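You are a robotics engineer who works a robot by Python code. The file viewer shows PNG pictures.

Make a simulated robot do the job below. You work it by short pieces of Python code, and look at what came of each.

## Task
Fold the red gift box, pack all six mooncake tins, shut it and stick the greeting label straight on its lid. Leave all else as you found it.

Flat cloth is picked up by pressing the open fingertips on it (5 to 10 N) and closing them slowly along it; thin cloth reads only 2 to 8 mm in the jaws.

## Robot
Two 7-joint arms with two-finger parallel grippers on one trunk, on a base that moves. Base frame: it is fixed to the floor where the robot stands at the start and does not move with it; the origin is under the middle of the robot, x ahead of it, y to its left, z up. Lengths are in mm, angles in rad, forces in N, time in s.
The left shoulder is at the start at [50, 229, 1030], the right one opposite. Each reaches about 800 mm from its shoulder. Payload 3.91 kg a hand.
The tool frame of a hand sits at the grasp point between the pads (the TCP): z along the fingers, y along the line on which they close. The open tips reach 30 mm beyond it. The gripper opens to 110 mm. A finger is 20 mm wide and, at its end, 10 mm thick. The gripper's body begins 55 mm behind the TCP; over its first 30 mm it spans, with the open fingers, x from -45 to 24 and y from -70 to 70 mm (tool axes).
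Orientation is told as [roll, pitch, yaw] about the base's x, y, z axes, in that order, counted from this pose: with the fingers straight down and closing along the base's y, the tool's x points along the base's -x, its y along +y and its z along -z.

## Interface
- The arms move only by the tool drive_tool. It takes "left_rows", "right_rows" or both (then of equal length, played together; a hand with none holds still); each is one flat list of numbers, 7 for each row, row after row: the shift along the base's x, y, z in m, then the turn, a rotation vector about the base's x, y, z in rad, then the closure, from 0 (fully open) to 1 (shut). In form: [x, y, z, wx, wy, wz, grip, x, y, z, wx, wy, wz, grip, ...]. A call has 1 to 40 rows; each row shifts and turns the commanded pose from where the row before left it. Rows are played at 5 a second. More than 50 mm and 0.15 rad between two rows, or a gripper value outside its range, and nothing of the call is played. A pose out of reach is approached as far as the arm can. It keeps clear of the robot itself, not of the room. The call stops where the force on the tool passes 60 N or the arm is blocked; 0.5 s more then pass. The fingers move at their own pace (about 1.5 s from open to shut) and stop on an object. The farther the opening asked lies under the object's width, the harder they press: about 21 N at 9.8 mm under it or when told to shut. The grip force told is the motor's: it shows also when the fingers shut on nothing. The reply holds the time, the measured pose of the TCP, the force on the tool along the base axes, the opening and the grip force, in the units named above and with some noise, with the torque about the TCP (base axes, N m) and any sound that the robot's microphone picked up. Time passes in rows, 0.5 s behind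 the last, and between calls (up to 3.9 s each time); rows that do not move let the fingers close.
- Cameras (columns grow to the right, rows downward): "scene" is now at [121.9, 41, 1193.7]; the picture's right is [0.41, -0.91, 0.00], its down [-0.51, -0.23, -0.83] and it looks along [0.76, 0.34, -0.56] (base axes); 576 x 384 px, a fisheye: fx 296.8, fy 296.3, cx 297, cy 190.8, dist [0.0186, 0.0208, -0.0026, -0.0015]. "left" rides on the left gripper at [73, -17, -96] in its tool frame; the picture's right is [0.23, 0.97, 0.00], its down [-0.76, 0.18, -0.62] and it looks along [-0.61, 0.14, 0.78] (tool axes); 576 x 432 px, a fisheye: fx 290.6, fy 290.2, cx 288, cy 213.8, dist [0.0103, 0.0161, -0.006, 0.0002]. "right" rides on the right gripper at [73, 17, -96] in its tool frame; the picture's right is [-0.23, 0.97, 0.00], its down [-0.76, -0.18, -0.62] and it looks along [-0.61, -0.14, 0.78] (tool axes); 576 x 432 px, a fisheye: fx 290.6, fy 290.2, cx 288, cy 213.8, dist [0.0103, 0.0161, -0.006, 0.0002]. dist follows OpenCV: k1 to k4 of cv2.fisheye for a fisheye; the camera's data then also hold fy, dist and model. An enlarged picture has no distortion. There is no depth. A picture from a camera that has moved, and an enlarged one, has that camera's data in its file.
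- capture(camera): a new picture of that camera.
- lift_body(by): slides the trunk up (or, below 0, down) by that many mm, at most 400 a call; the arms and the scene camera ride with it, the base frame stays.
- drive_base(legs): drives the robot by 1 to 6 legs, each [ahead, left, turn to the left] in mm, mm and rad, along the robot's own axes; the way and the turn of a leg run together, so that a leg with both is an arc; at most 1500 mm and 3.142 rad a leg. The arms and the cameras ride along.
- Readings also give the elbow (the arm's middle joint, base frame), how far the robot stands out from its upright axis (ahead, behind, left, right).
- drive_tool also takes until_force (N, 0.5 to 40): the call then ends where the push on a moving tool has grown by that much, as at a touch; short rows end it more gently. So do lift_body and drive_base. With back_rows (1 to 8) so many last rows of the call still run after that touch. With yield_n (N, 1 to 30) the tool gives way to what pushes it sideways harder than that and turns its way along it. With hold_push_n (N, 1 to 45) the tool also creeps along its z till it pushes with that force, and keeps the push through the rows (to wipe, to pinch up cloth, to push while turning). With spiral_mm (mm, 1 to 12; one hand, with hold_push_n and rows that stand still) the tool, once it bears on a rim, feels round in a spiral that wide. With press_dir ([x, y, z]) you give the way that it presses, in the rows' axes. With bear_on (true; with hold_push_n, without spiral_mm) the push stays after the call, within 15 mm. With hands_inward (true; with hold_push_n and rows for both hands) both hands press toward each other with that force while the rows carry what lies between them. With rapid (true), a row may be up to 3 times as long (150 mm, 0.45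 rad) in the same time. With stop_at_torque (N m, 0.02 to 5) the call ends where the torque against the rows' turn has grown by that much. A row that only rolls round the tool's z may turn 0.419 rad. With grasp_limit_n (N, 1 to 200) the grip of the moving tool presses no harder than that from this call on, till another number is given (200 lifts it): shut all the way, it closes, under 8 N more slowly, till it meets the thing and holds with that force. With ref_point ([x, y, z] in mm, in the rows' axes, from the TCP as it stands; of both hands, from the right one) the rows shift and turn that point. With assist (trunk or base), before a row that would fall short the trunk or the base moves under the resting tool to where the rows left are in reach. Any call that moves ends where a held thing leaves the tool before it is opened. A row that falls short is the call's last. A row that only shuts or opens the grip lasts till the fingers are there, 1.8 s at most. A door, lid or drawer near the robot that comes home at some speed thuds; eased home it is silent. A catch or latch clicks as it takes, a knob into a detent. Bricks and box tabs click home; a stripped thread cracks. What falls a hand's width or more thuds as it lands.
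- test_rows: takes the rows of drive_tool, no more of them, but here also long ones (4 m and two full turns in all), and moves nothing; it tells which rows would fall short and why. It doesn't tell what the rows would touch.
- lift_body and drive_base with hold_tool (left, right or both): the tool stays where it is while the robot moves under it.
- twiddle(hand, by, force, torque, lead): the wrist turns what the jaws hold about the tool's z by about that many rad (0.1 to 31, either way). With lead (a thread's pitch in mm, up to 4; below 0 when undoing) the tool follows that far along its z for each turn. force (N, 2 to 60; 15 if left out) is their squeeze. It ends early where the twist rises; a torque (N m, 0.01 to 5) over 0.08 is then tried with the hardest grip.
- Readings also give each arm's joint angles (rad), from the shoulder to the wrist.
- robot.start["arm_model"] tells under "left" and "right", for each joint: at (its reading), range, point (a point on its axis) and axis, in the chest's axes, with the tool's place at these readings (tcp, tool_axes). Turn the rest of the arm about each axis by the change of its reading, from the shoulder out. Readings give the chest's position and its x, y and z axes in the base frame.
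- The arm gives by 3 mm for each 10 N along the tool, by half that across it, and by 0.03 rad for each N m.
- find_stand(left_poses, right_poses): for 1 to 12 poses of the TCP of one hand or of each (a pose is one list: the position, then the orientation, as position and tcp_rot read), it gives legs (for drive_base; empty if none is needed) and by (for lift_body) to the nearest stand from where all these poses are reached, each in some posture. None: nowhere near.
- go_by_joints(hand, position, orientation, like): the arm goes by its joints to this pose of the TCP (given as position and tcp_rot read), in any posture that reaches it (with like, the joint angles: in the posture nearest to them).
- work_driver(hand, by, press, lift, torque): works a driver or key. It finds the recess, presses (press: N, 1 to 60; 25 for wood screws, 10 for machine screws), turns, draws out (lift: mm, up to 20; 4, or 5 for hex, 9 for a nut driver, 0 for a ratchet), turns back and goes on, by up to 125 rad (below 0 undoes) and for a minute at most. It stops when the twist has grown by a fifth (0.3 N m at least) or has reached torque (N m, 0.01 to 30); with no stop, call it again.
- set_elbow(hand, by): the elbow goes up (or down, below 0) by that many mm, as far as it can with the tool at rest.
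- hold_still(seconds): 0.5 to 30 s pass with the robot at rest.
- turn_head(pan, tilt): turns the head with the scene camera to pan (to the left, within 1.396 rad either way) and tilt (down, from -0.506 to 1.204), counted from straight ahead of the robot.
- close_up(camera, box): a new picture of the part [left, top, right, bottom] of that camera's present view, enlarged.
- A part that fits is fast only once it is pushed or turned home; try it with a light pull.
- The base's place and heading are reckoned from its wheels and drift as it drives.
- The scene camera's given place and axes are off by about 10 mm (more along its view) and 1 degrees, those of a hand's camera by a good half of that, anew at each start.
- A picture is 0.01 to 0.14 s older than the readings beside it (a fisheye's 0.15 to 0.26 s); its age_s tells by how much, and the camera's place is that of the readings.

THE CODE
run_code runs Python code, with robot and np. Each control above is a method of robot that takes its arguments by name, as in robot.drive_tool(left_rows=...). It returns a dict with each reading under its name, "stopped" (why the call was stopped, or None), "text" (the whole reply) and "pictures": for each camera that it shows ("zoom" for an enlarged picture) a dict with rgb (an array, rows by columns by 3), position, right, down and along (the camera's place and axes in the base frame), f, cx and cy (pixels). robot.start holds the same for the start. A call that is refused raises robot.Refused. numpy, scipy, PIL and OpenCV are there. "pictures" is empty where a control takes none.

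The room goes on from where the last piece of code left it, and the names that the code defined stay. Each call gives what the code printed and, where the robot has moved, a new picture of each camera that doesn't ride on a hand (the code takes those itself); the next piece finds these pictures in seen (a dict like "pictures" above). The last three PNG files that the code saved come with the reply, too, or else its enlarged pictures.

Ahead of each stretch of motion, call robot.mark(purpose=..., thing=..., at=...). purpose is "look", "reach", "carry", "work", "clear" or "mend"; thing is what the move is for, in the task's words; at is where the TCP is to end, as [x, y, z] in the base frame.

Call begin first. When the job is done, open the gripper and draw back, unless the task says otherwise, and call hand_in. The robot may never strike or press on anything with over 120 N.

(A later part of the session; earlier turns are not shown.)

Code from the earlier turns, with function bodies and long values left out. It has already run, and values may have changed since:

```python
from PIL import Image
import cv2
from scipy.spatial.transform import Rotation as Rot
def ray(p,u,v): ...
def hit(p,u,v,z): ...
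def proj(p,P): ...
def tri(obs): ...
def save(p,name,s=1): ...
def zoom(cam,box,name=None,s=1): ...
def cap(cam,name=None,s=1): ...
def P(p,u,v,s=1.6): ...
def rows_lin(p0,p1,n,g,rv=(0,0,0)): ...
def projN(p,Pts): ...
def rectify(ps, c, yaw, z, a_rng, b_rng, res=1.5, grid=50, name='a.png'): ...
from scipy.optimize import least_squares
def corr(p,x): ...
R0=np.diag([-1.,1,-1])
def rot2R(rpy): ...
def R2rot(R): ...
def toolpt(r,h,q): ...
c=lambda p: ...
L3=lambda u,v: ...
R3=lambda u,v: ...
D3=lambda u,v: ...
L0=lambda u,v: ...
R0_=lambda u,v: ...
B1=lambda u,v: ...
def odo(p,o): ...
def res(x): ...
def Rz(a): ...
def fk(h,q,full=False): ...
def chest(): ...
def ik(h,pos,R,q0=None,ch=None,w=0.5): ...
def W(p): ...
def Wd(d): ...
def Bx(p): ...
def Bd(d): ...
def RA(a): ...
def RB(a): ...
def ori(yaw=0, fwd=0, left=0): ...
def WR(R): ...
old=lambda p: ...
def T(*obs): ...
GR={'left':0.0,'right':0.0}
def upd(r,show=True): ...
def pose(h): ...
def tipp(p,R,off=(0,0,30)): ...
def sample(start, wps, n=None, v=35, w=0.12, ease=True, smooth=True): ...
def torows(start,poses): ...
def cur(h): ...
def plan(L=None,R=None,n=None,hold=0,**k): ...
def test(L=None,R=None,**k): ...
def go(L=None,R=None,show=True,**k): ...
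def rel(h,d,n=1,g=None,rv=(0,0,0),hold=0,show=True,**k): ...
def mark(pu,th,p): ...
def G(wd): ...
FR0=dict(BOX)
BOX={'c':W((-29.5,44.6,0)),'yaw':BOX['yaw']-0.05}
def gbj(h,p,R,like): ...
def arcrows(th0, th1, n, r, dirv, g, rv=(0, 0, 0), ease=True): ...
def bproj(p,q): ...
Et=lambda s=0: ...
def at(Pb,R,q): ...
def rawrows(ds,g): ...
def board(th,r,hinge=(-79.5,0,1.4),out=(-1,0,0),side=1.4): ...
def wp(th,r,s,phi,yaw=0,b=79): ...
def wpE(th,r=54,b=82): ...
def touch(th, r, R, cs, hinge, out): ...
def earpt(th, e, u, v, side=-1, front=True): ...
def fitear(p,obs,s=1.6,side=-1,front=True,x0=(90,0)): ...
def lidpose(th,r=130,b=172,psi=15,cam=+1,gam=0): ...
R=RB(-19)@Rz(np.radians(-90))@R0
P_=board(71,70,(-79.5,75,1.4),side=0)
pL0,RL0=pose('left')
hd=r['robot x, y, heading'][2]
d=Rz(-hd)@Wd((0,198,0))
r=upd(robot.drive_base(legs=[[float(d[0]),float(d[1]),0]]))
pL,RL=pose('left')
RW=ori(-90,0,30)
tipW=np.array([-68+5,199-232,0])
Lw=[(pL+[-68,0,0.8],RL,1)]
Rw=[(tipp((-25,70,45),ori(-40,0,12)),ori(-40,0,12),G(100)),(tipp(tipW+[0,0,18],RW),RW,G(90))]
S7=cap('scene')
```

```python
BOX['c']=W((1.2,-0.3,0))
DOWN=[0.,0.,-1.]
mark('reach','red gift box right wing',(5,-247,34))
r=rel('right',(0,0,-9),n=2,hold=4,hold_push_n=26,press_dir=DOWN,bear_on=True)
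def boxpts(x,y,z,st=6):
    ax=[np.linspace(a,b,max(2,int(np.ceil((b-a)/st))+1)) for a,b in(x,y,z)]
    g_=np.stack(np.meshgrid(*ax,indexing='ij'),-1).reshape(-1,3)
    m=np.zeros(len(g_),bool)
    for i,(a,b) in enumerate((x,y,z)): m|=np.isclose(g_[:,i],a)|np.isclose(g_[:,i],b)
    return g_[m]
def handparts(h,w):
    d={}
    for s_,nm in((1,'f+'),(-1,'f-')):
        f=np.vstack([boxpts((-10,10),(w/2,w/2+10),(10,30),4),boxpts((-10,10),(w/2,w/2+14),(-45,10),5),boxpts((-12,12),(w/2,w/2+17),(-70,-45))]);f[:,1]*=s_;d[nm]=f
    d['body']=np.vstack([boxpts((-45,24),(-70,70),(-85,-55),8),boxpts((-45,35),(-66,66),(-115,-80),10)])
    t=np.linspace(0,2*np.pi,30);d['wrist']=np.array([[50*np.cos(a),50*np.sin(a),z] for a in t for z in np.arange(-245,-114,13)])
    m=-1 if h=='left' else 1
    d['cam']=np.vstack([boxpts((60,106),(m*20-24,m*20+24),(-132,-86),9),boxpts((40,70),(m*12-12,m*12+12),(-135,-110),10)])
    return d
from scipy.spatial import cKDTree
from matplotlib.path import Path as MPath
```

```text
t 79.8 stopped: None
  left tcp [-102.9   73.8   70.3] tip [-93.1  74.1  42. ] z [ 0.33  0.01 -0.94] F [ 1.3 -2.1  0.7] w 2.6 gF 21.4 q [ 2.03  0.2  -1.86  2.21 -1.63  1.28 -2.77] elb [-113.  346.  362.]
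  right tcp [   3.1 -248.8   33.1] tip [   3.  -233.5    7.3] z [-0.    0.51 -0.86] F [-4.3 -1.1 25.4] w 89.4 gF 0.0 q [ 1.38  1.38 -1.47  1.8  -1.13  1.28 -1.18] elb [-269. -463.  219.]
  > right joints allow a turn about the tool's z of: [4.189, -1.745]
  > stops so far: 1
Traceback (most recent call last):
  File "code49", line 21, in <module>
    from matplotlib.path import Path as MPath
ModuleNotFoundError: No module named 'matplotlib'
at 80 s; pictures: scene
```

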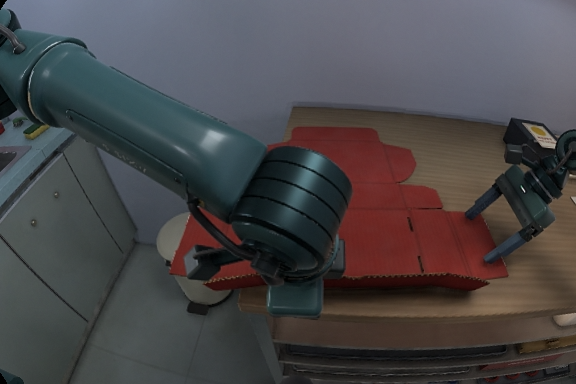

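```python
def polypts(poly,st=4):
    poly=np.array(poly,np.float32);lo,hi=poly.min(0),poly.max(0)
    pts_=[(x,y) for x in np.arange(lo[0],hi[0],st) for y in np.arange(lo[1],hi[1],st) if cv2.pointPolygonTest(poly,(float(x),float(y)),False)>=0]
    for a,b in zip(poly,np.roll(poly,-1,0)):
        pts_+=[tuple(a+(b-a)*t) for t in np.linspace(0,1,int(np.linalg.norm(b-a)/2)+2)]
    return np.c_[np.array(pts_),np.full(len(pts_),1.4)]
PAN={} # name: (parent, hinge point, hinge axis, outline)
rect=lambda a0,a1,b0,b1:[(a0,b0),(a1,b0),(a1,b1),(a0,b1)]
PAN['base']=(None,None,None,rect(-79.5,79.5,-124.5,124.5))
PAN['F']=('base',(-79.5,0),(0,1,0),rect(-152.5,-79.5,-121.5,121.5))
PAN['B']=('base',(79.5,0),(0,-1,0),rect(79.5,152.5,-121.5,121.5))
PAN['lid']=('B',(152.5,0),(0,-1,0),rect(152.5,308,-113,113))
PAN['tuck']=('lid',(308,0),(0,-1,0),[(308,-108),(360,-108),(372,-102),(376,-90),(376,90),(372,102),(360,108),(308,108)])
for s_,n_ in((1,'L'),(-1,'R')):
    ax=(s_,0,0)
    for f_,w_ in((-1,'F'),(1,'B')):
        PAN['e'+w_+n_]=(w_,(0,s_*121.5),ax,[(f_*a,s_*b) for a,b in[(83,121.5),(83,193),(87,196.5),(135.5,196.5),(148,171),(151,121.5)]])
    PAN['o'+n_]=('base',(0,s_*124.5),ax,rect(-80.5,80.5,s_*124.5,s_*198))
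    PAN['s'+n_]=('o'+n_,(0,s_*198),ax,rect(-76.5,76.5,s_*198,s_*205))
    PAN['i'+n_]=('s'+n_,(0,s_*205),ax,[(a,s_*b) for a,b in[(-76.5,205),(76.5,205),(73.5,276),(58,276),(56,279),(28,279),(26,276),(-26,276),(-28,279),(-56,279),(-58,276),(-73.5,276)]])
    PAN['f'+n_]=('lid',(0,s_*113),ax,[(a,s_*b) for a,b in[(156,113),(157,122),(165,136),(180,151),(200,165),(220,177),(280,177),(301,113)]])
PP={k:polypts(v[3]) for k,v in PAN.items()}
def ptf(k,ang):
    par,hp,ax,_=PAN[k]
    if par is None: return np.eye(3),np.zeros(3)
    R,t=ptf(par,ang);Rl=Rot.from_rotvec(np.array(ax,float)*np.radians(ang.get(k,0))).as_matrix();h_=np.array([*hp,1.4])
    return R@Rl,t+R@(h_-Rl@h_)
def ppt(k,ang,a,b,dz=0):
    R,t=ptf(k,ang);return R@np.array([a,b,1.4+dz])+t
def model(ang): 
    out={}
    for k in PAN:
        R,t=ptf(k,ang);out[k]=PP[k]@R.T+t
    return out
def overlay(p,ang,name='a.png',s=1.6,only=None):
    im=np.array(Image.fromarray(p['rgb']).resize((int(p['rgb'].shape[1]*s),int(p['rgb'].shape[0]*s)),Image.LANCZOS))
    im=np.clip(im*1.35,0,255).astype(np.uint8)
    for k in (only or PAN):
        R,t=ptf(k,ang);o=np.array(PAN[k][3],float);o=np.vstack([a+(b-a)*np.linspace(0,1,8)[:,None] for a,b in zip(o,np.roll(o,-1,0))])
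        X=np.c_[o,np.full(len(o),1.4)]@R.T+t
        uv=(projN(p,X@Rz(BOX['yaw']).T+BOX['c'])+0.5)*s-0.5
        cv2.polylines(im,[np.round(uv*8).astype(np.int32)],True,(0,255,255),1,cv2.LINE_AA,3)
    Image.fromarray(im).save(name)
TABLE={}
def ontable(X):
    # signed clearance to the table slab, in the first box frame
    q=(X@Rz(BOX['yaw']).T+BOX['c']-FR0['c'])@Rz(FR0['yaw'])
    e=np.maximum(q[:,1]-(378-0.12*q[:,0]),(-240+0.12*q[:,1])-q[:,0])
    z=X[:,2]
    return np.where(e<0,z,np.hypot(e,np.maximum(z,0)))
def clear(h,poses,angs,skip=(),other=None,thr=12):
    worst={}
    for i,(p,R,g_) in enumerate(poses):
        ang=angs[i] if isinstance(angs,list) else angs
        if i==0 or isinstance(angs,list): M={k:cKDTree(v) for k,v in model(ang).items()}
        if other is not None:
            op=other[i] if isinstance(other,list) else other
            M['other']=cKDTree(np.vstack(list(handparts('left' if h=='right' else 'right',110*(1-op[2])).values()))@op[1].T+op[0])
        for nm,q in handparts(h,110*(1-g_)).items():
            X=q@R.T+p
            ds={k:T_.query(X,distance_upper_bound=60)[0].min()-1.4 for k,T_ in M.items()};ds['table']=ontable(X).min()
            for k,d in ds.items():
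                if (nm,k) in skip or d>(thr if k!='other' else 40): continue
                worst.setdefault((nm,k),[]).append((i,round(float(d),1)))
    for k,v in worst.items(): print('  ',k,'rows',v[0][0],'-',v[-1][0],'min',min(v,key=lambda x:x[1]))
    if not worst: print('   clear')
def jpath(h,q0,q1,n):
    cp,cR=chest();out=[]
    for u in np.linspace(0,1,n+1)[1:]:
        a,b=fk(h,np.array(q0)*(1-u)+np.array(q1)*u);out.append((Bx(cp+cR@a),Rz(-BOX['yaw'])@cR@b))
    return out
ANG={'F':71,'eFL':-14,'eFR':-14}
overlay(c(seen['scene']),ANG,s=2)
P1,R1=lidpose(0,b=235);q1,e=ik('left',W(P1),WR(R1),[1,0.28,-0.86,0.56,-0.64,1.21,-0.23]);print(q1.round(2),e)
Pu=np.array([-45,95,150.]);q0,e=ik('left',W(Pu),WR(RB(-19)@Rz(np.radians(-70))@R0));print(q0.round(2),e)
jp=jpath('left',q0,q1,8)
tot=0;Rp_=fk('left',q0)[1];Rp_=jp[0][1]
for p,R in jp: tot+=Rot.from_matrix(R@Rp_.T).magnitude();Rp_=R;print(p.round(0),R[:,2].round(2),R[:,0].round(2),round(tot,2))
```

```text
[ 1.07  0.3  -0.85  0.34 -0.63  1.41 -0.28] 0.0032144552263272553
[ 2.12  0.36 -1.76  2.03 -1.44  1.37 -2.77] 0.00039292964808152717
[-16.  68. 164.] [ 0.19 -0.14 -0.97] [-0.72  0.65 -0.23] 0.0
[ 17.  52. 176.] [ 0.05 -0.31 -0.95] [-0.97  0.22 -0.12] 0.56
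[ 55.  49. 183.] [-0.07 -0.5  -0.86] [-0.96 -0.21  0.2 ] 1.14
[ 96.  61. 181.] [-0.14 -0.68 -0.72] [-0.66 -0.48  0.58] 1.73
[138.  87. 164.] [-0.15 -0.83 -0.54] [-0.13 -0.52  0.84] 2.33
[176. 126. 129.] [-0.08 -0.94 -0.33] [ 0.44 -0.33  0.84] 2.94
[202. 177.  75.] [ 0.06 -0.99 -0.14] [ 0.85 -0.02  0.52] 3.56
[209. 235.   1.] [ 0.26 -0.97  0.  ] [ 0.97  0.26 -0.  ] 4.18
at 80 s; pictures: a.png
```

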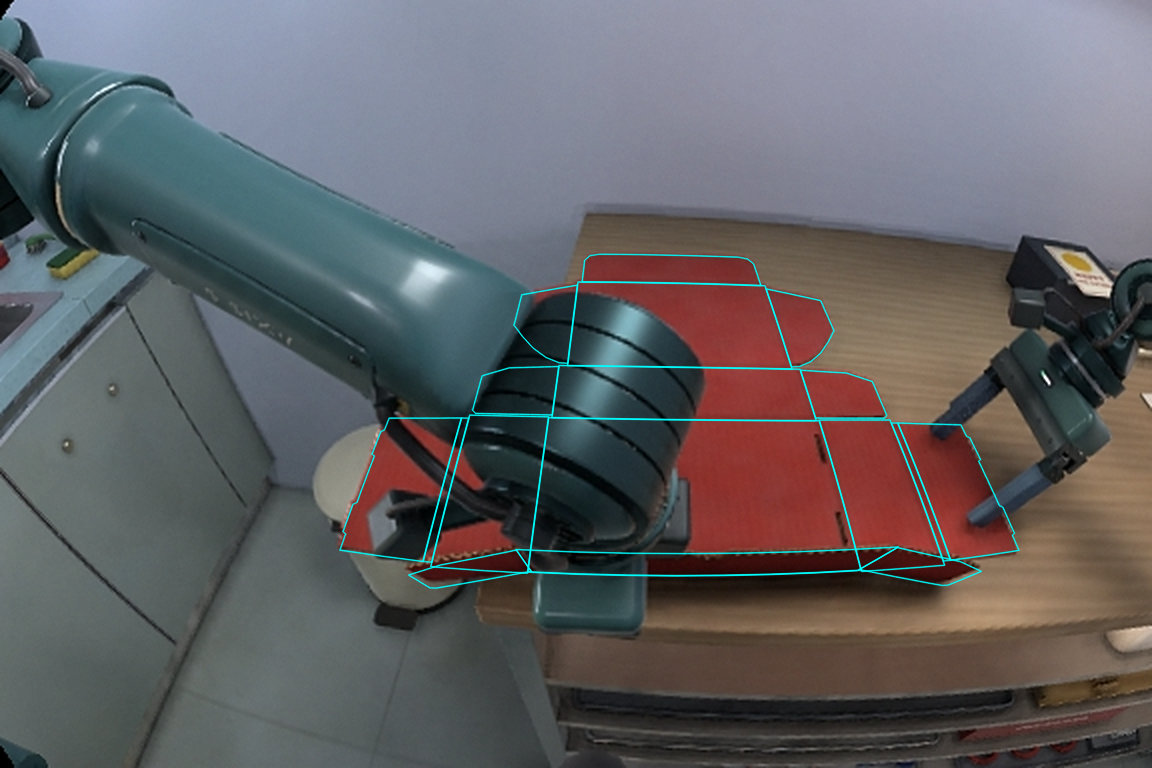

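```python
Pg,Rg=lidpose(0);P1=Pg-52*Rg[:,2]
pL,RL=pose('left')
Ru=RB(-19)@Rz(np.radians(-78))@R0
Wa=[(pL+[8,0,2],RL,G(34)),((-62,76,88),RL,G(40)),((-52,90,135),Ru,G(44))]
q1,e=ik('left',W(P1),WR(Rg),q1);jp=jpath('left',q0,q1,8)
posn=[(-25,105,160),(10,120,172),(48,135,172),(86,155,160),(122,180,135),(154,205,98),(178,222,50),P1]
Wb=[(np.array(posn[i],float),jp[i][1] if i<7 else Rg,G(44)) for i in range(8)]
psa=sample(cur('left'),Wa,v=16)
psb=sample(psa[-1],Wb,w=0.147,ease=False)
print(len(psa),len(psb))
clear('left',psb,{'F':80,'eFL':-14,'eFR':-14},other=cur('right'))
allr=torows(cur('left'),psa+psb)
print(robot.test_rows(left_rows=allr[:280])['text'],len(allr)//7)
```

```text
8 33
   clear
every row is in reach 41
at 80 s; pictures: scene
```

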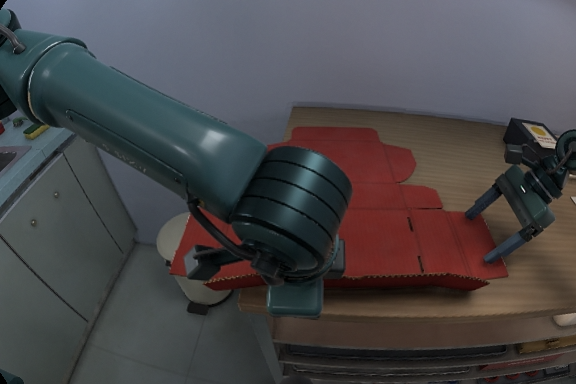

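```python
mark('clear','red gift box front wall',(-52,90,135))
GR['left']=G(34)
Wa=[((-64,76,86),RL,G(38)),((-52,90,135),Ru,G(44))]
psa=sample(cur('left'),Wa,v=18,ease=False)
r=upd(robot.drive_tool(left_rows=[0,0,0,0,0,0,G(34)]+torows(cur('left'),psa)),show=False);GR['left']=G(44)
mark('reach','red gift box lid flap',Pg)
psb=sample(psa[-1],Wb,w=0.147,ease=False)
r=upd(robot.drive_tool(left_rows=torows(psa[-1],psb+[psb[-1]])))
HL12=cap('left','b.png',1.5)
overlay(c(cap('scene')),{'F':80,'eFL':-14,'eFR':-14},s=2)
```

```text
t 90.0 stopped: None
  left tcp [196.5 220.4   1.3] tip [204.4 191.4   1.3] z [ 0.26 -0.97 -0.  ] F [-0.7 -0.3  0. ] w 43.7 gF 0.0 q [ 1.2   0.44 -1.7   0.59  0.2   1.23 -0.46] elb [-125.  417.  124.]
  right tcp [   3.6 -248.5   33.1] tip [   3.7 -233.2    7.3] z [ 0.01  0.51 -0.86] F [-1.9 -0.4 25.7] w 89.5 gF 0.0 q [ 1.38  1.38 -1.47  1.8  -1.13  1.26 -1.18] elb [-267. -467.  218.]
  > left joints allow a turn about the tool's z of: [2.618, -3.665]
  > stops so far: 1
at 90 s; pictures: scene, b.png, a.png
```

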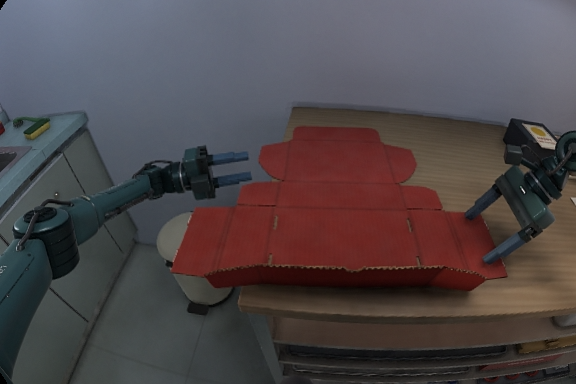

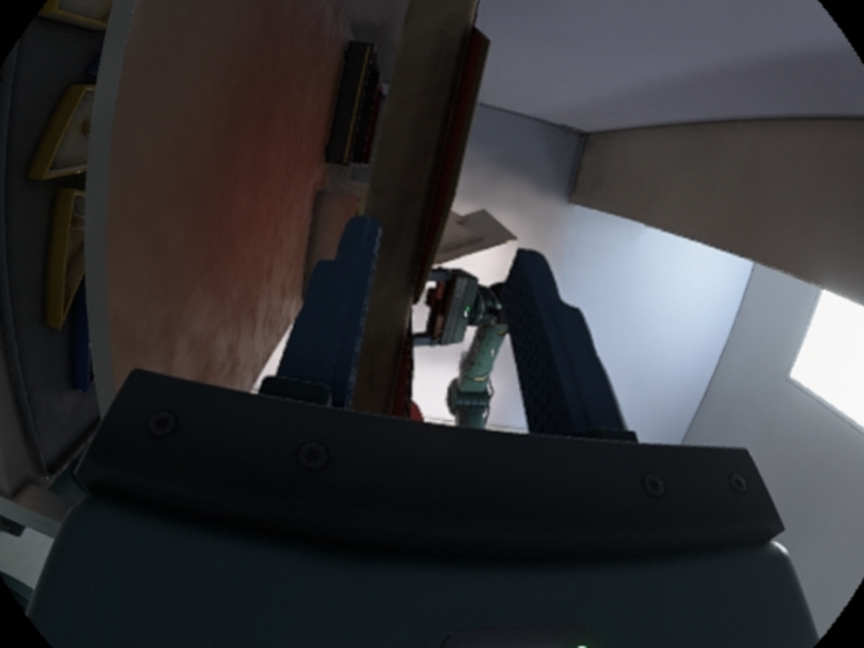

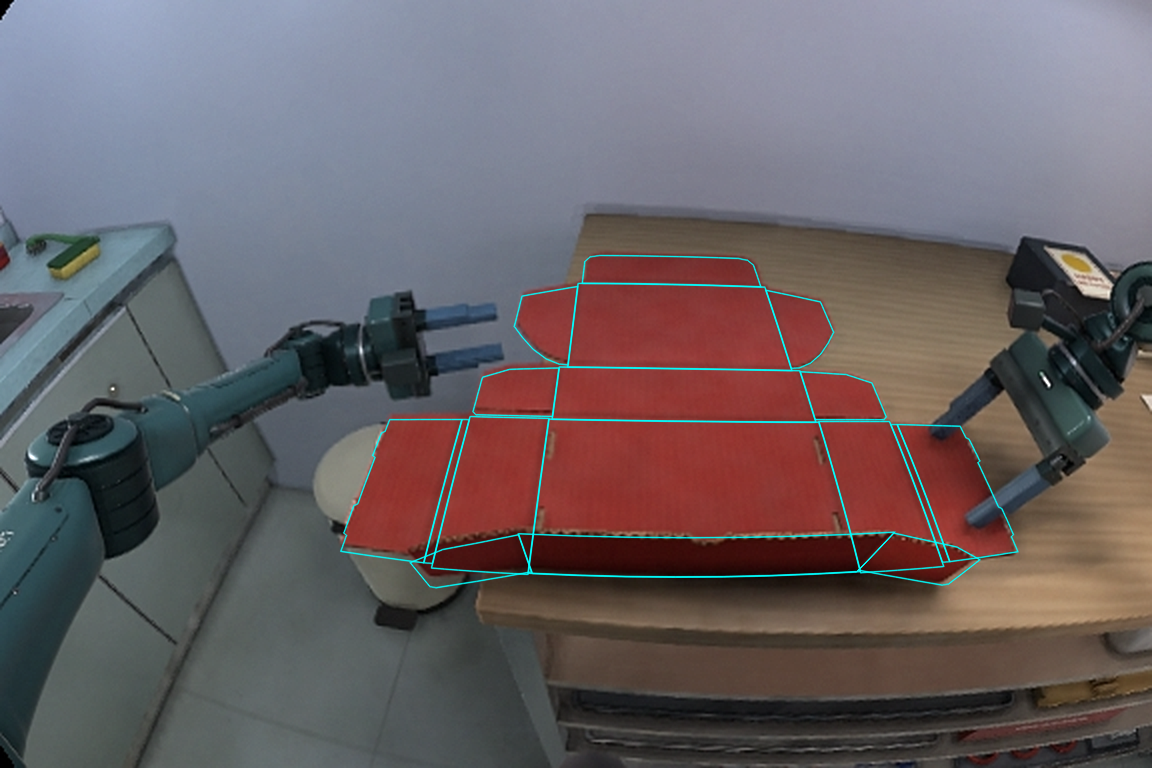

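```python
BOX['c']=W((0.8,0,0));BOX['yaw']-=0.003
Pg,Rg=lidpose(0)
go(L=[(Pg+[0,0,0.8],Rg,G(20))],n=4,show=False)
r=rel('left',(0,0,0),n=1,g=1)
ths=np.arange(0,149,7.4)
ps=[(*lidpose(t),1) for t in ths]
clear('left',ps,[{'F':80,'eFL':-14,'eFR':-14,'B':t} for t in ths],skip=[('f+','fL'),('f-','fL')])
clear('right',[cur('right')]*len(ths),[{'F':80,'eFL':-14,'eFR':-14,'B':t} for t in ths],skip=[('f+','iR'),('f-','iR')],thr=25)
print(robot.test_rows(left_rows=torows(cur('left'),ps[1:]))['text'])
HL13=cap('left','b.png',1.5)
```

```text
t 91.9 stopped: None
  left tcp [208.7 172.1   2.5] tip [216.5 143.2   2.4] z [ 0.26 -0.97 -0.  ] F [-0.2 -0.1  0. ] w 2.5 gF 21.0 q [ 1.2   0.32 -1.68  0.52  0.19  1.18 -0.45] elb [-114.  380.  125.]
  right tcp [   3.5 -248.4   33.1] tip [   3.6 -233.2    7.3] z [ 0.    0.51 -0.86] F [-2.7 -0.7 24.7] w 89.5 gF 0.0 q [ 1.38  1.38 -1.47  1.8  -1.13  1.26 -1.18] elb [-267. -468.  218.]
  > left joints allow a turn about the tool's z of: [2.618, -3.491]
  > stops so far: 1
   ('f+', 'table') rows 0 - 0 min (0, 12.0)
   ('f-', 'table') rows 0 - 0 min (0, 11.9)
   ('body', 'iL') rows 17 - 20 min (20, -0.5)
   ('body', 'sL') rows 18 - 20 min (20, 7.2)
   ('wrist', 'iL') rows 20 - 20 min (20, 2.3)
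   ('f+', 'sR') rows 0 - 20 min (0, 21.2)
   ('f+', 'table') rows 0 - 20 min (0, 2.3)
   ('f-', 'sR') rows 0 - 20 min (0, 20.8)
   ('f-', 'table') rows 0 - 20 min (0, 2.0)
   ('cam', 'fR') rows 14 - 16 min (14, 22.7)
every row is in reach
at 92 s; pictures: scene, b.png
```

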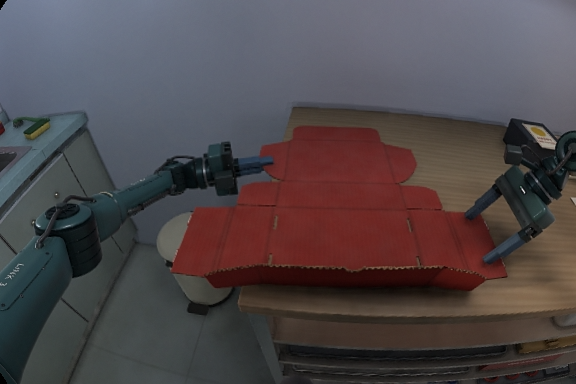

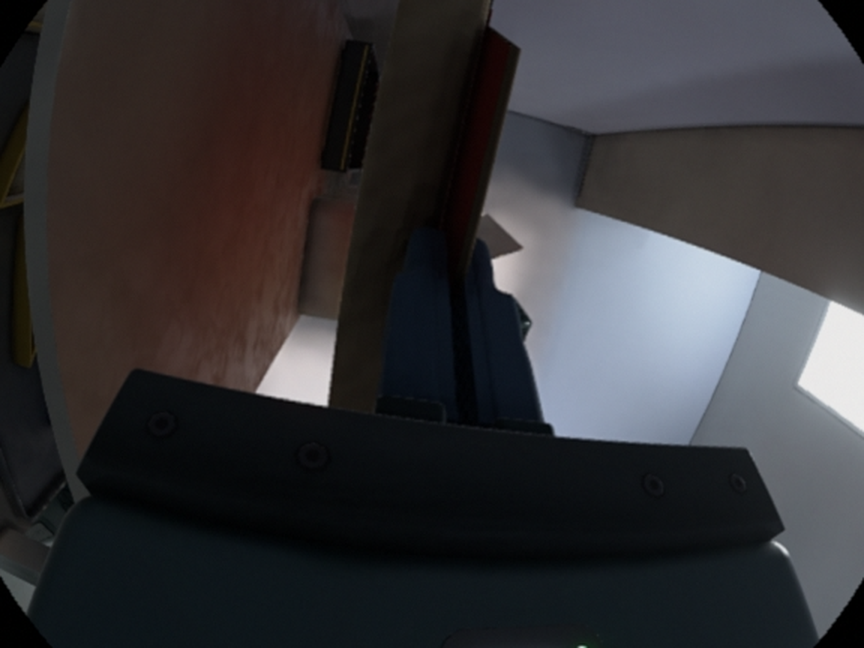

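```python
Pf,Rf=pose('left');Pf=np.array([Pf[0],Pf[1],1.4])
def flappose(ang):
    R,t=ptf('fL',ang);return R@Pf+t,R@Rf,1
def angs(t):
    u=np.clip((t-95)/45,0,1)
    return {'F':80,'eFL':-14,'eFR':-14,'B':t,'lid':-7*u,'fL':-13*u,'iL':3}
ths=[2,7,14.5,22,30,38,46,54,62,70,78,85,90]
ths2=[95,102,109,116,123,130,136,141,145,148]
clear('left',[flappose(angs(t)) for t in ths2],[angs(t) for t in ths2],skip=[('f+','fL'),('f-','fL')])
mark('work','red gift box back wall',flappose(angs(148))[0])
ps=[flappose(angs(t)) for t in ths]
r=upd(robot.drive_tool(left_rows=torows(cur('left'),ps+[ps[-1]])))
overlay(c(cap('scene')),angs(90),s=2)
```

```text
('body', 'iL') rows 7 - 9 min (9, -0.9)
t 94.9 stopped: None
  left tcp [ 79.9 174.4 132.1] tip [ 80.1 145.5 140.1] z [ 0.01 -0.96  0.27] F [2.4 4.9 2.7] w 2.4 gF 20.4 q [ 1.1   0.75 -1.32  1.38  0.07  1.08 -1.89] elb [-185.  495.  127.]
  right tcp [   4.5 -246.6   33.9] tip [   4.3 -231.4    8.1] z [-0.01  0.51 -0.86] F [-3.7 -0.4 25.4] w 89.5 gF 0.0 q [ 1.38  1.37 -1.47  1.8  -1.13  1.28 -1.2 ] elb [-267. -470.  217.]
  > left joints allow a turn about the tool's z of: [1.745, -5.411]
  > stops so far: 1
at 95 s; pictures: scene, a.png
```

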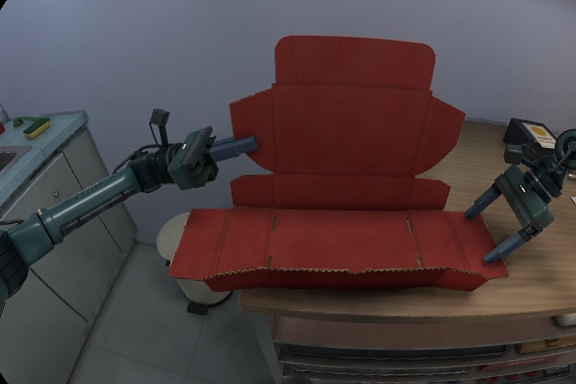

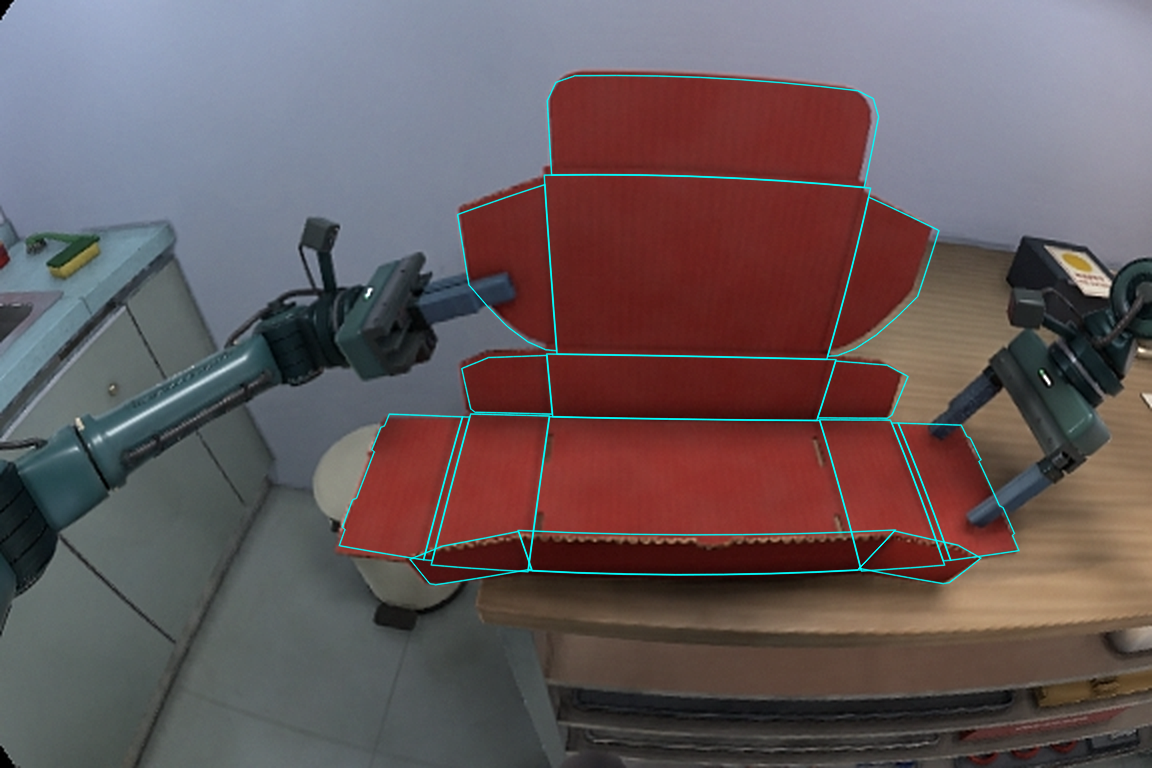

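```python
BOX['c']=W((-1.5,0,0))
def angs(t):
    u=np.clip((t-92)/48,0,1)
    return {'F':77,'eFL':-14,'eFR':-14,'B':t,'lid':-11*u,'fL':-13*u,'iL':2}
ths2=[94,101,108,115,122,129,135,140,144,147,149]
clear('left',[flappose(angs(t)) for t in ths2],[angs(t) for t in ths2],skip=[('f+','fL'),('f-','fL')])
ps=[flappose(angs(t)) for t in ths2]
r=upd(robot.drive_tool(left_rows=torows(cur('left'),ps+[ps[-1]]*2)))
print(Bd(r['left_moment']))
SS=cap('scene')
overlay(c(SS),angs(149),s=2)
zz=zoom('scene',[370,170,490,290],'b.png',1.6)
HR4=cap('right','c.png',1.5)
```

```text
('body', 'iL') rows 7 - 10 min (10, 0.2)
t 97.6 stopped: None
  left tcp [-17.  174.5  91.8] tip [-26.8 146.2  92.3] z [-0.33 -0.94  0.02] F [-2.7 10.2 12.1] w 3.5 gF 21.0 q [ 1.06  0.84 -1.29  1.56 -0.28  1.27 -2.52] elb [-206.  515.  126.]
  right tcp [   6.1 -246.8   33.9] tip [   6.  -231.6    8.1] z [-0.    0.51 -0.86] F [-2.5 -1.1 26.3] w 89.5 gF 0.0 q [ 1.38  1.37 -1.47  1.8  -1.13  1.28 -1.19] elb [-266. -465.  216.]
  > left joints allow a turn about the tool's z of: [1.047, -6.109]
  > stops so far: 1
[-0.36238347 -0.29946322  0.26      ]
at 98 s; pictures: scene, a.png, b.png, c.png
```

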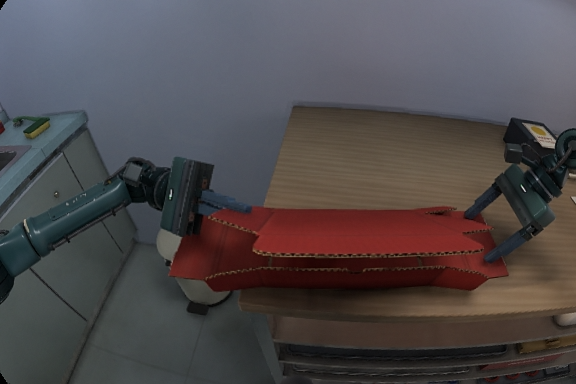

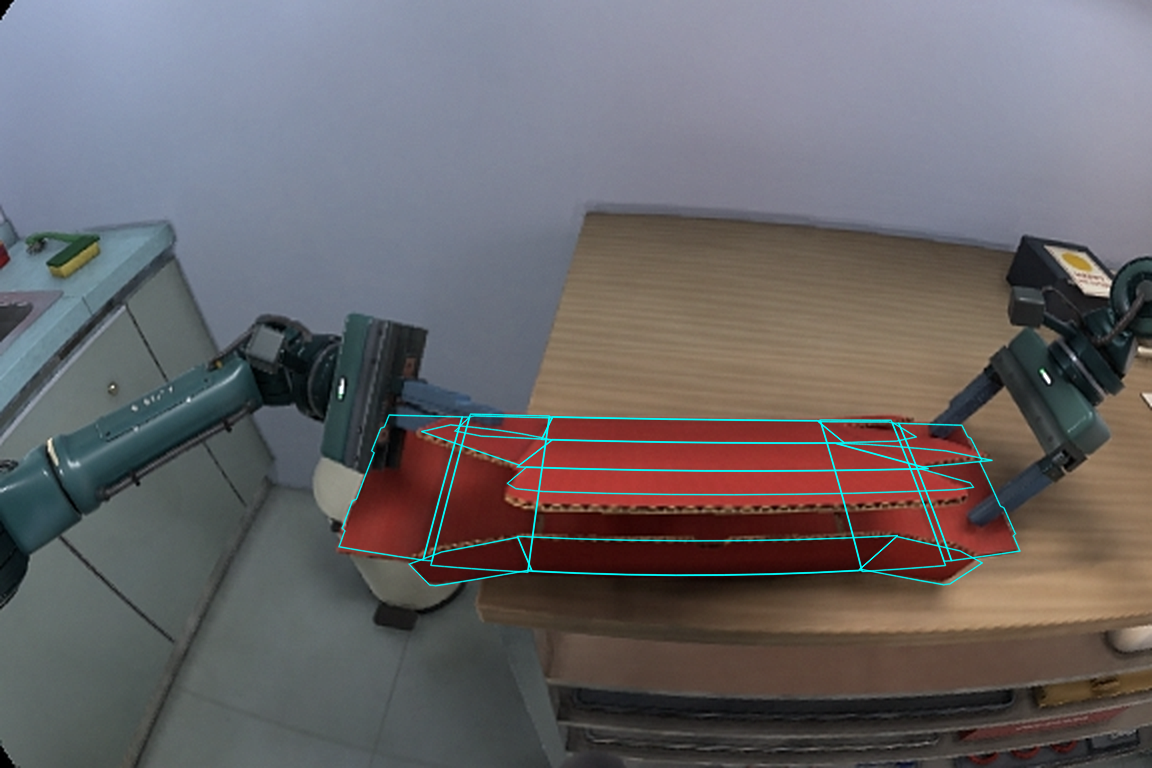

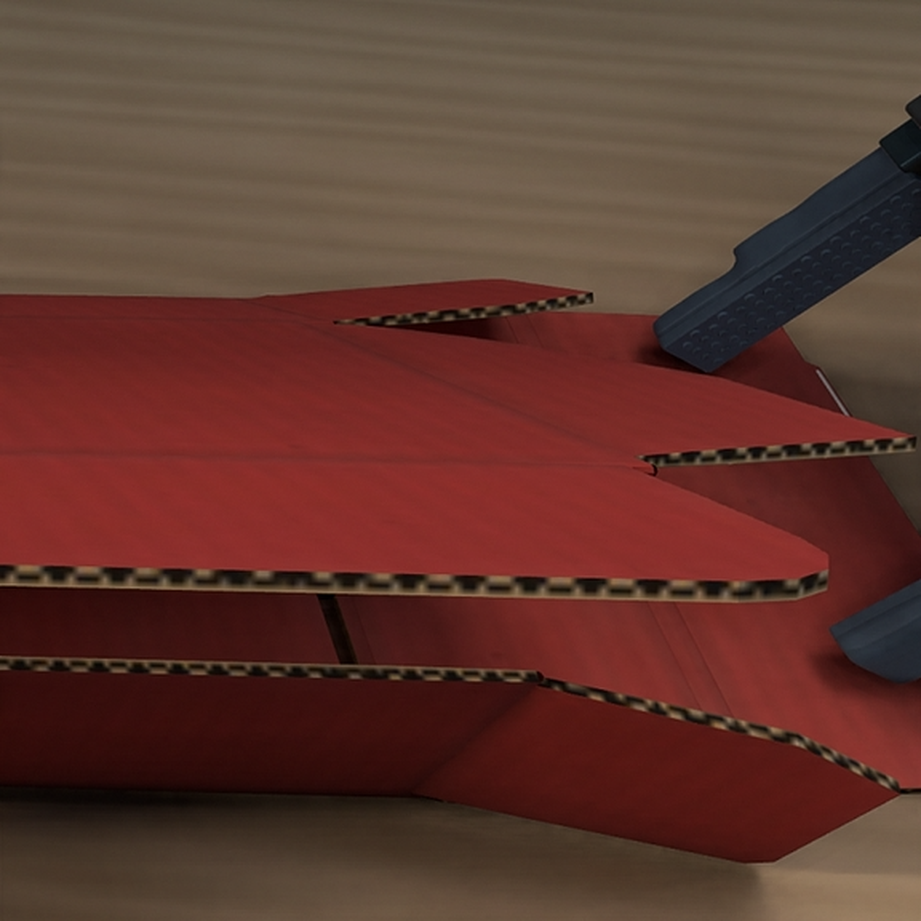

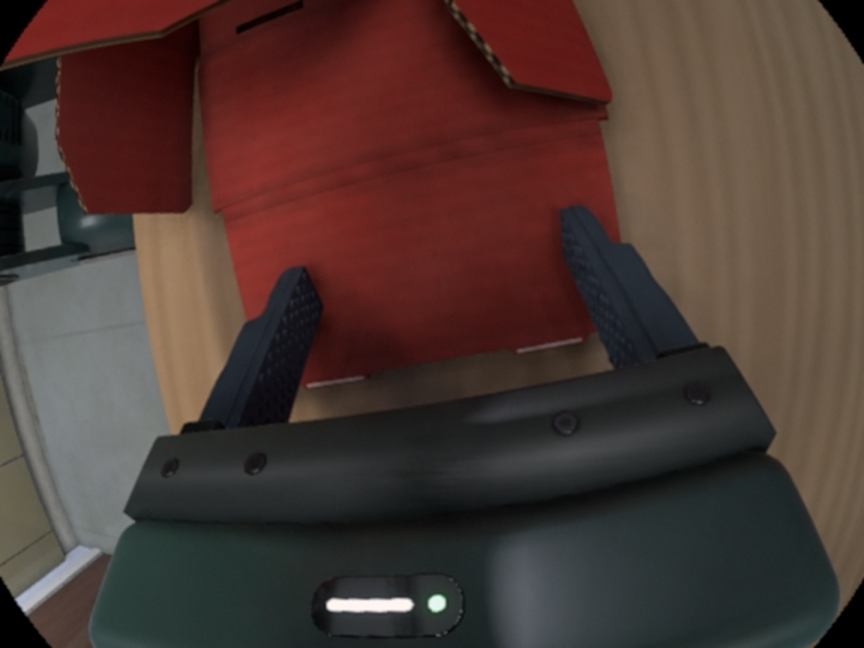

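```python
def fitang(obs,ang,free,x0=None,pose_free=False):
    # obs: (picture, panel, a, b, u, v, scale)
    def f(x):
        A=dict(ang);A.update(dict(zip(free,x)));e=[]
        for p,k,a,b,u,v,s_ in obs:
            q=ppt(k,A,a,b)
            if pose_free: q=Rz(x[-1]/1000)@q+[x[-3],x[-2],0]
            e+=list((proj(p,W(q))+0.5)*s_-0.5-[u,v])
        return np.array(e)
    x0=[ang.get(k,0) for k in free]+([0,0,0] if pose_free else [])
    o=least_squares(f,np.array(x0,float),diff_step=None,x_scale=1.0)
    print(dict(zip(list(free)+['da','db','mrad'],o.x.round(1).tolist())),o.fun.round(0));return o.x
z_=c(zz)
fitang([(z_,'eBR',135.5,-196.5,593,297,1.6),(z_,'eBR',151,-121.5,335,324,1.6),(z_,'eBR',83,-193,490,284,1.6),(z_,'lid',308,-113,656,468,1.6),(z_,'F',-152.5,-121.5,541,677,1.6),(z_,'fR',280,-177,916,444,1.6)],angs(149),['B','eBR','lid','F','fR'])
print(flappose(angs(149))[0])
```

```text
{'B': 139.5, 'eBR': -5.2, 'lid': 3.3, 'F': 78.1, 'fR': 0.9} [12.  0.  6. -1.  5. -1.  2.  0.  8. -2. 12.  1.]
[-15.90223488 170.61592586  86.45634572]
at 98 s; pictures: none, as the robot has not moved
```

```python
zl=zoom('scene',[160,170,290,300],'a.png',1.6)
zr=zoom('scene',[420,180,530,300],'b.png',1.6)
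fitang([(z_,'eBR',135.5,-196.5,593,297,1.6),(z_,'eBR',151,-121.5,335,324,1.6),(z_,'eBR',83,-193,490,284,1.6),(z_,'lid',308,-113,656,468,1.6),(z_,'F',-152.5,-121.5,541,677,1.6),(z_,'fR',280,-177,916,444,1.6),(z_,'base',-79.5,-121.5,412,793,1.6)],angs(149),['B','eBR','lid','F','fR'],pose_free=True)
HL14=cap('left','c.png',1.5)
```

```text
{'B': 139.2, 'eBR': -5.0, 'lid': 3.4, 'F': 78.4, 'fR': 1.1, 'da': -1.8, 'db': 2.1, 'mrad': 8.0} [ 3.  0. -2. -1. -4. -0. -3. -0.  2. -1.  5.  0. -3. -0.]
at 98 s; pictures: a.png, b.png, c.png
```

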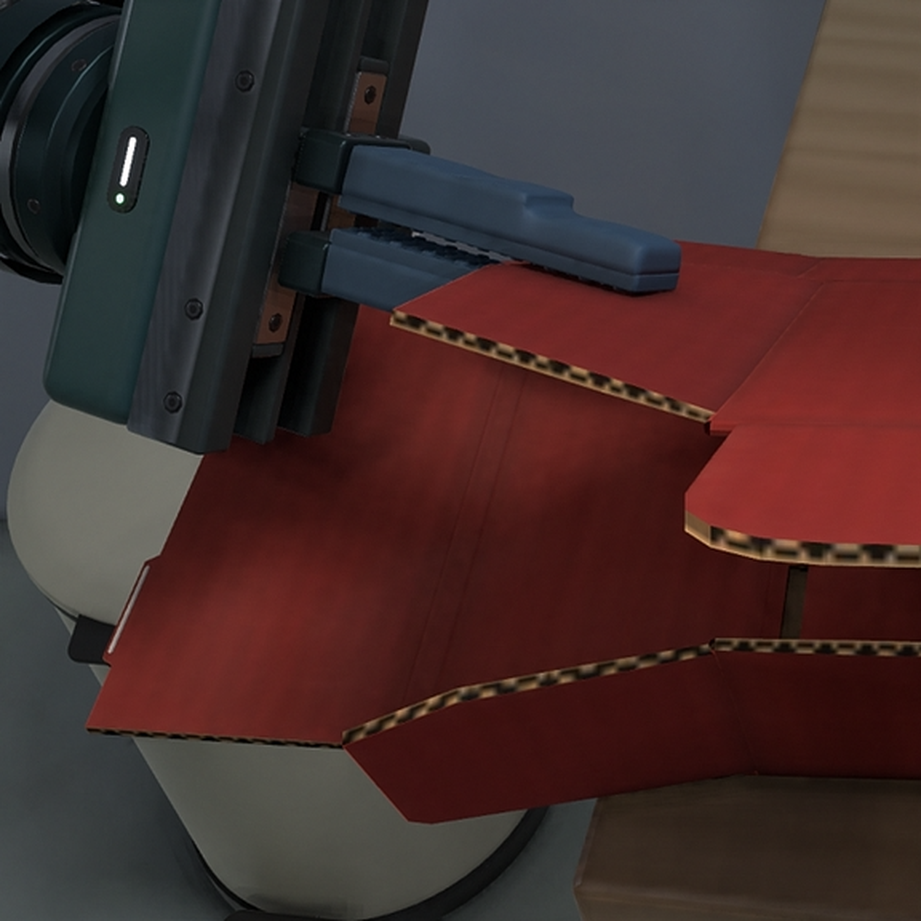

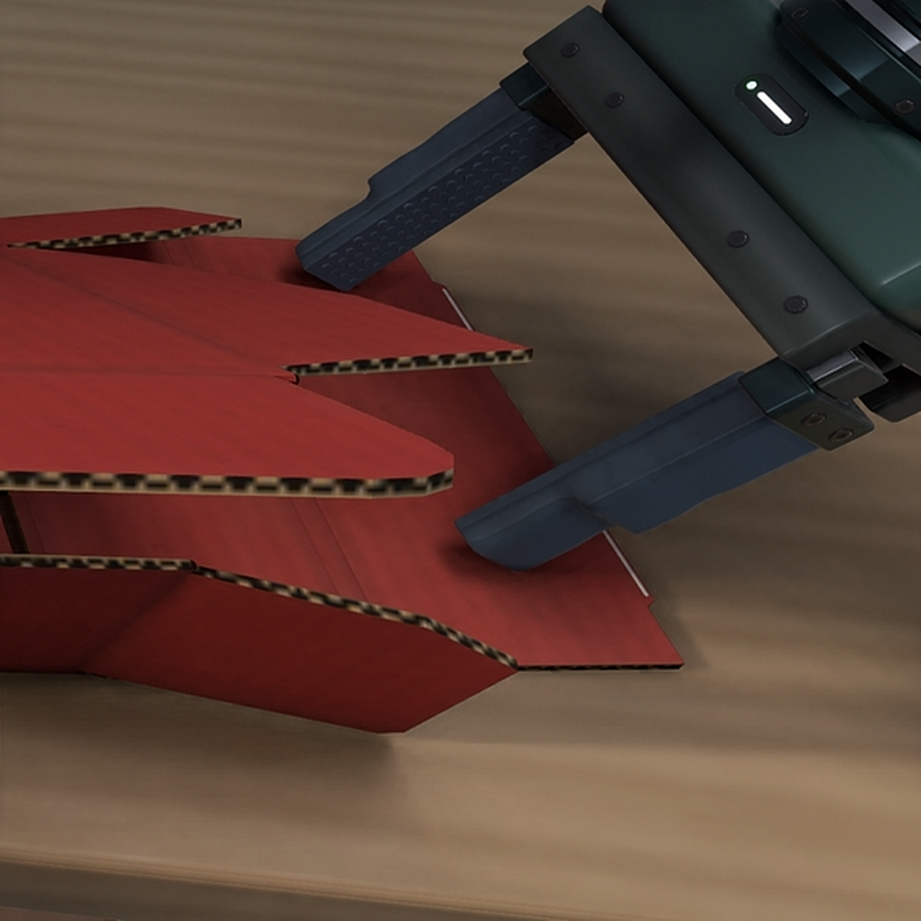

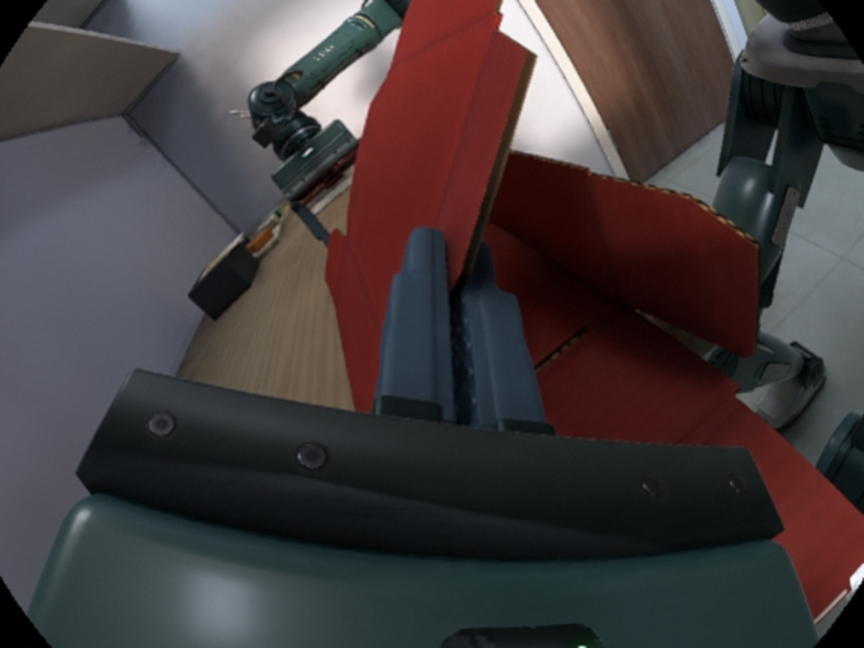

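```python
r=upd(robot.hold_still(seconds=2.0))
print(Bd(r['left_moment']))
ths3=[145,139,132,124,116,108,100,92,85,79,75]
ps=[flappose(angs(t)) for t in ths3]
r=upd(robot.drive_tool(left_rows=torows(flappose(angs(149)),ps+[ps[-1]]*2)))
print(Bd(r['left_moment']),ps[-1][0])
overlay(c(cap('scene')),angs(75),s=2)
```

```text
t 100.2 stopped: None
  left tcp [-17.  173.2  90.3] tip [-27.1 145.   90.7] z [-0.34 -0.94  0.01] F [-2.4  9.8  9.9] w 2.8 gF 20.6 q [ 1.07  0.83 -1.29  1.56 -0.28  1.28 -2.52] elb [-205.  514.  128.]
  right tcp [   6.1 -246.9   33.9] tip [   5.9 -231.7    8.1] z [-0.    0.51 -0.86] F [-3.  -1.4 26.3] w 89.5 gF 0.1 q [ 1.39  1.37 -1.47  1.8  -1.13  1.28 -1.19] elb [-266. -465.  216.]
  > stops so far: 1
[-0.37428981 -0.30709467  0.04      ]
t 102.9 stopped: None
  left tcp [112.1 172.6 127.9] tip [113.9 143.6 135.4] z [ 0.06 -0.97  0.25] F [0.1 4.6 1.9] w 2.4 gF 21.1 q [ 1.18  0.69 -1.4   1.25  0.12  1.09 -1.65] elb [-167.  480.  139.]
  right tcp [   6.1 -247.1   33.8] tip [   6.  -231.9    8. ] z [-0.    0.51 -0.86] F [-4.1 -2.1 27.1] w 89.5 gF 0.1 q [ 1.38  1.37 -1.47  1.8  -1.13  1.28 -1.19] elb [-267. -467.  215.]
  > left joints allow a turn about the tool's z of: [1.92, -5.061]
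  > stops so far: 1
[-0.10653952  0.07449383 -0.04      ] [112.9271777  172.13146139 126.15192555]
at 103 s; pictures: scene, a.png
```

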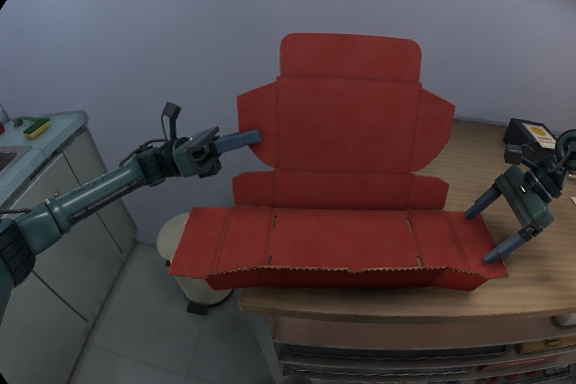

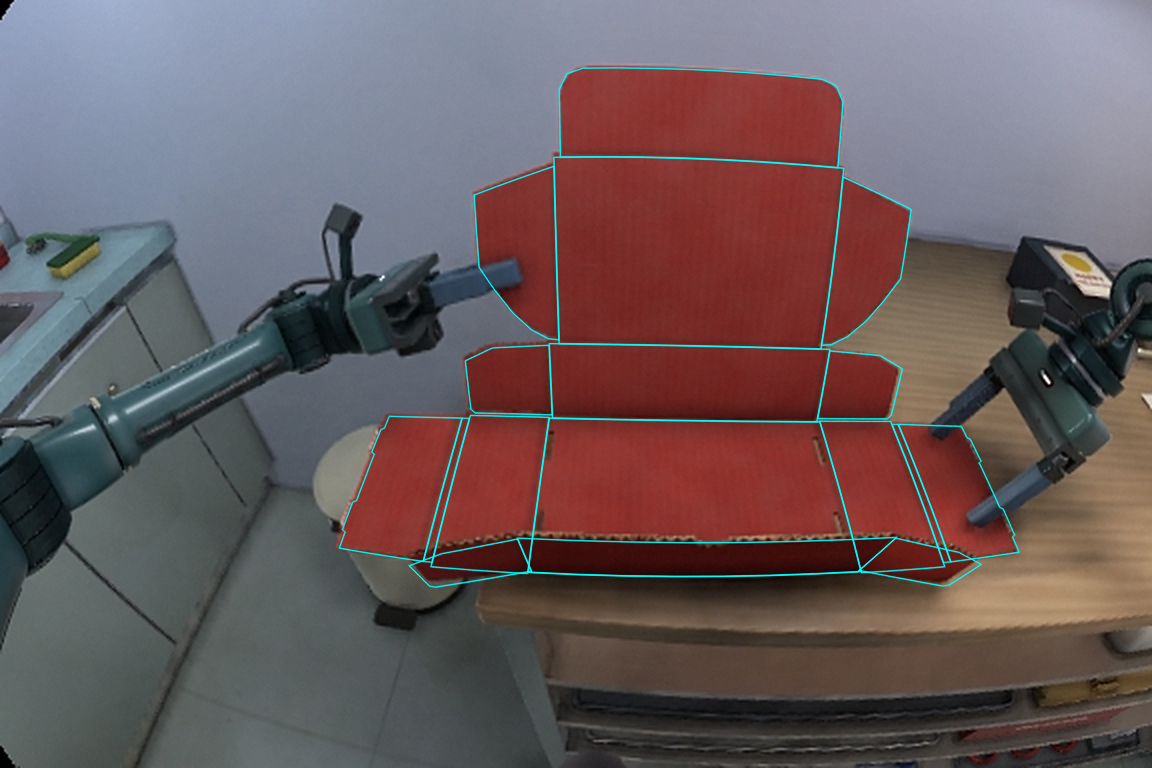

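```python
mark('clear','red gift box lid flap',(125,225,105))
pL,RL=pose('left')
st=(pL,RL,G(30));GR['left']=G(30)
Wc=[(pL-46*RL[:,2]+[4,0,0],RL,G(30))]
r=upd(robot.drive_tool(left_rows=[0,0,0,0,0,0,G(30)]+torows(st,sample(st,Wc,n=2))+[0,0,0,0,0,0,G(30)]))
SS=cap('scene')
zl=zoom('scene',[160,130,320,300],'a.png',1.7)
zr=zoom('scene',[380,130,530,300],'b.png',1.7)
```

```text
t 104.8 stopped: None
  left tcp [114.2 216.5 114.4] tip [116.  187.4 121.8] z [ 0.06 -0.97  0.25] F [ 1.2  0.8 -0.6] w 30.2 gF 0.0 q [ 1.15  0.74 -1.39  1.18  0.11  1.21 -1.63] elb [-177.  489.  136.]
  right tcp [   6.1 -247.1   33.8] tip [   6.  -231.9    8. ] z [-0.    0.51 -0.86] F [-3.6 -0.  27.9] w 89.5 gF 0.0 q [ 1.38  1.37 -1.47  1.8  -1.13  1.28 -1.19] elb [-266. -468.  218.]
  > left joints allow a turn about the tool's z of: [1.92, -5.061]
  > stops so far: 1
at 105 s; pictures: scene, a.png, b.png
```

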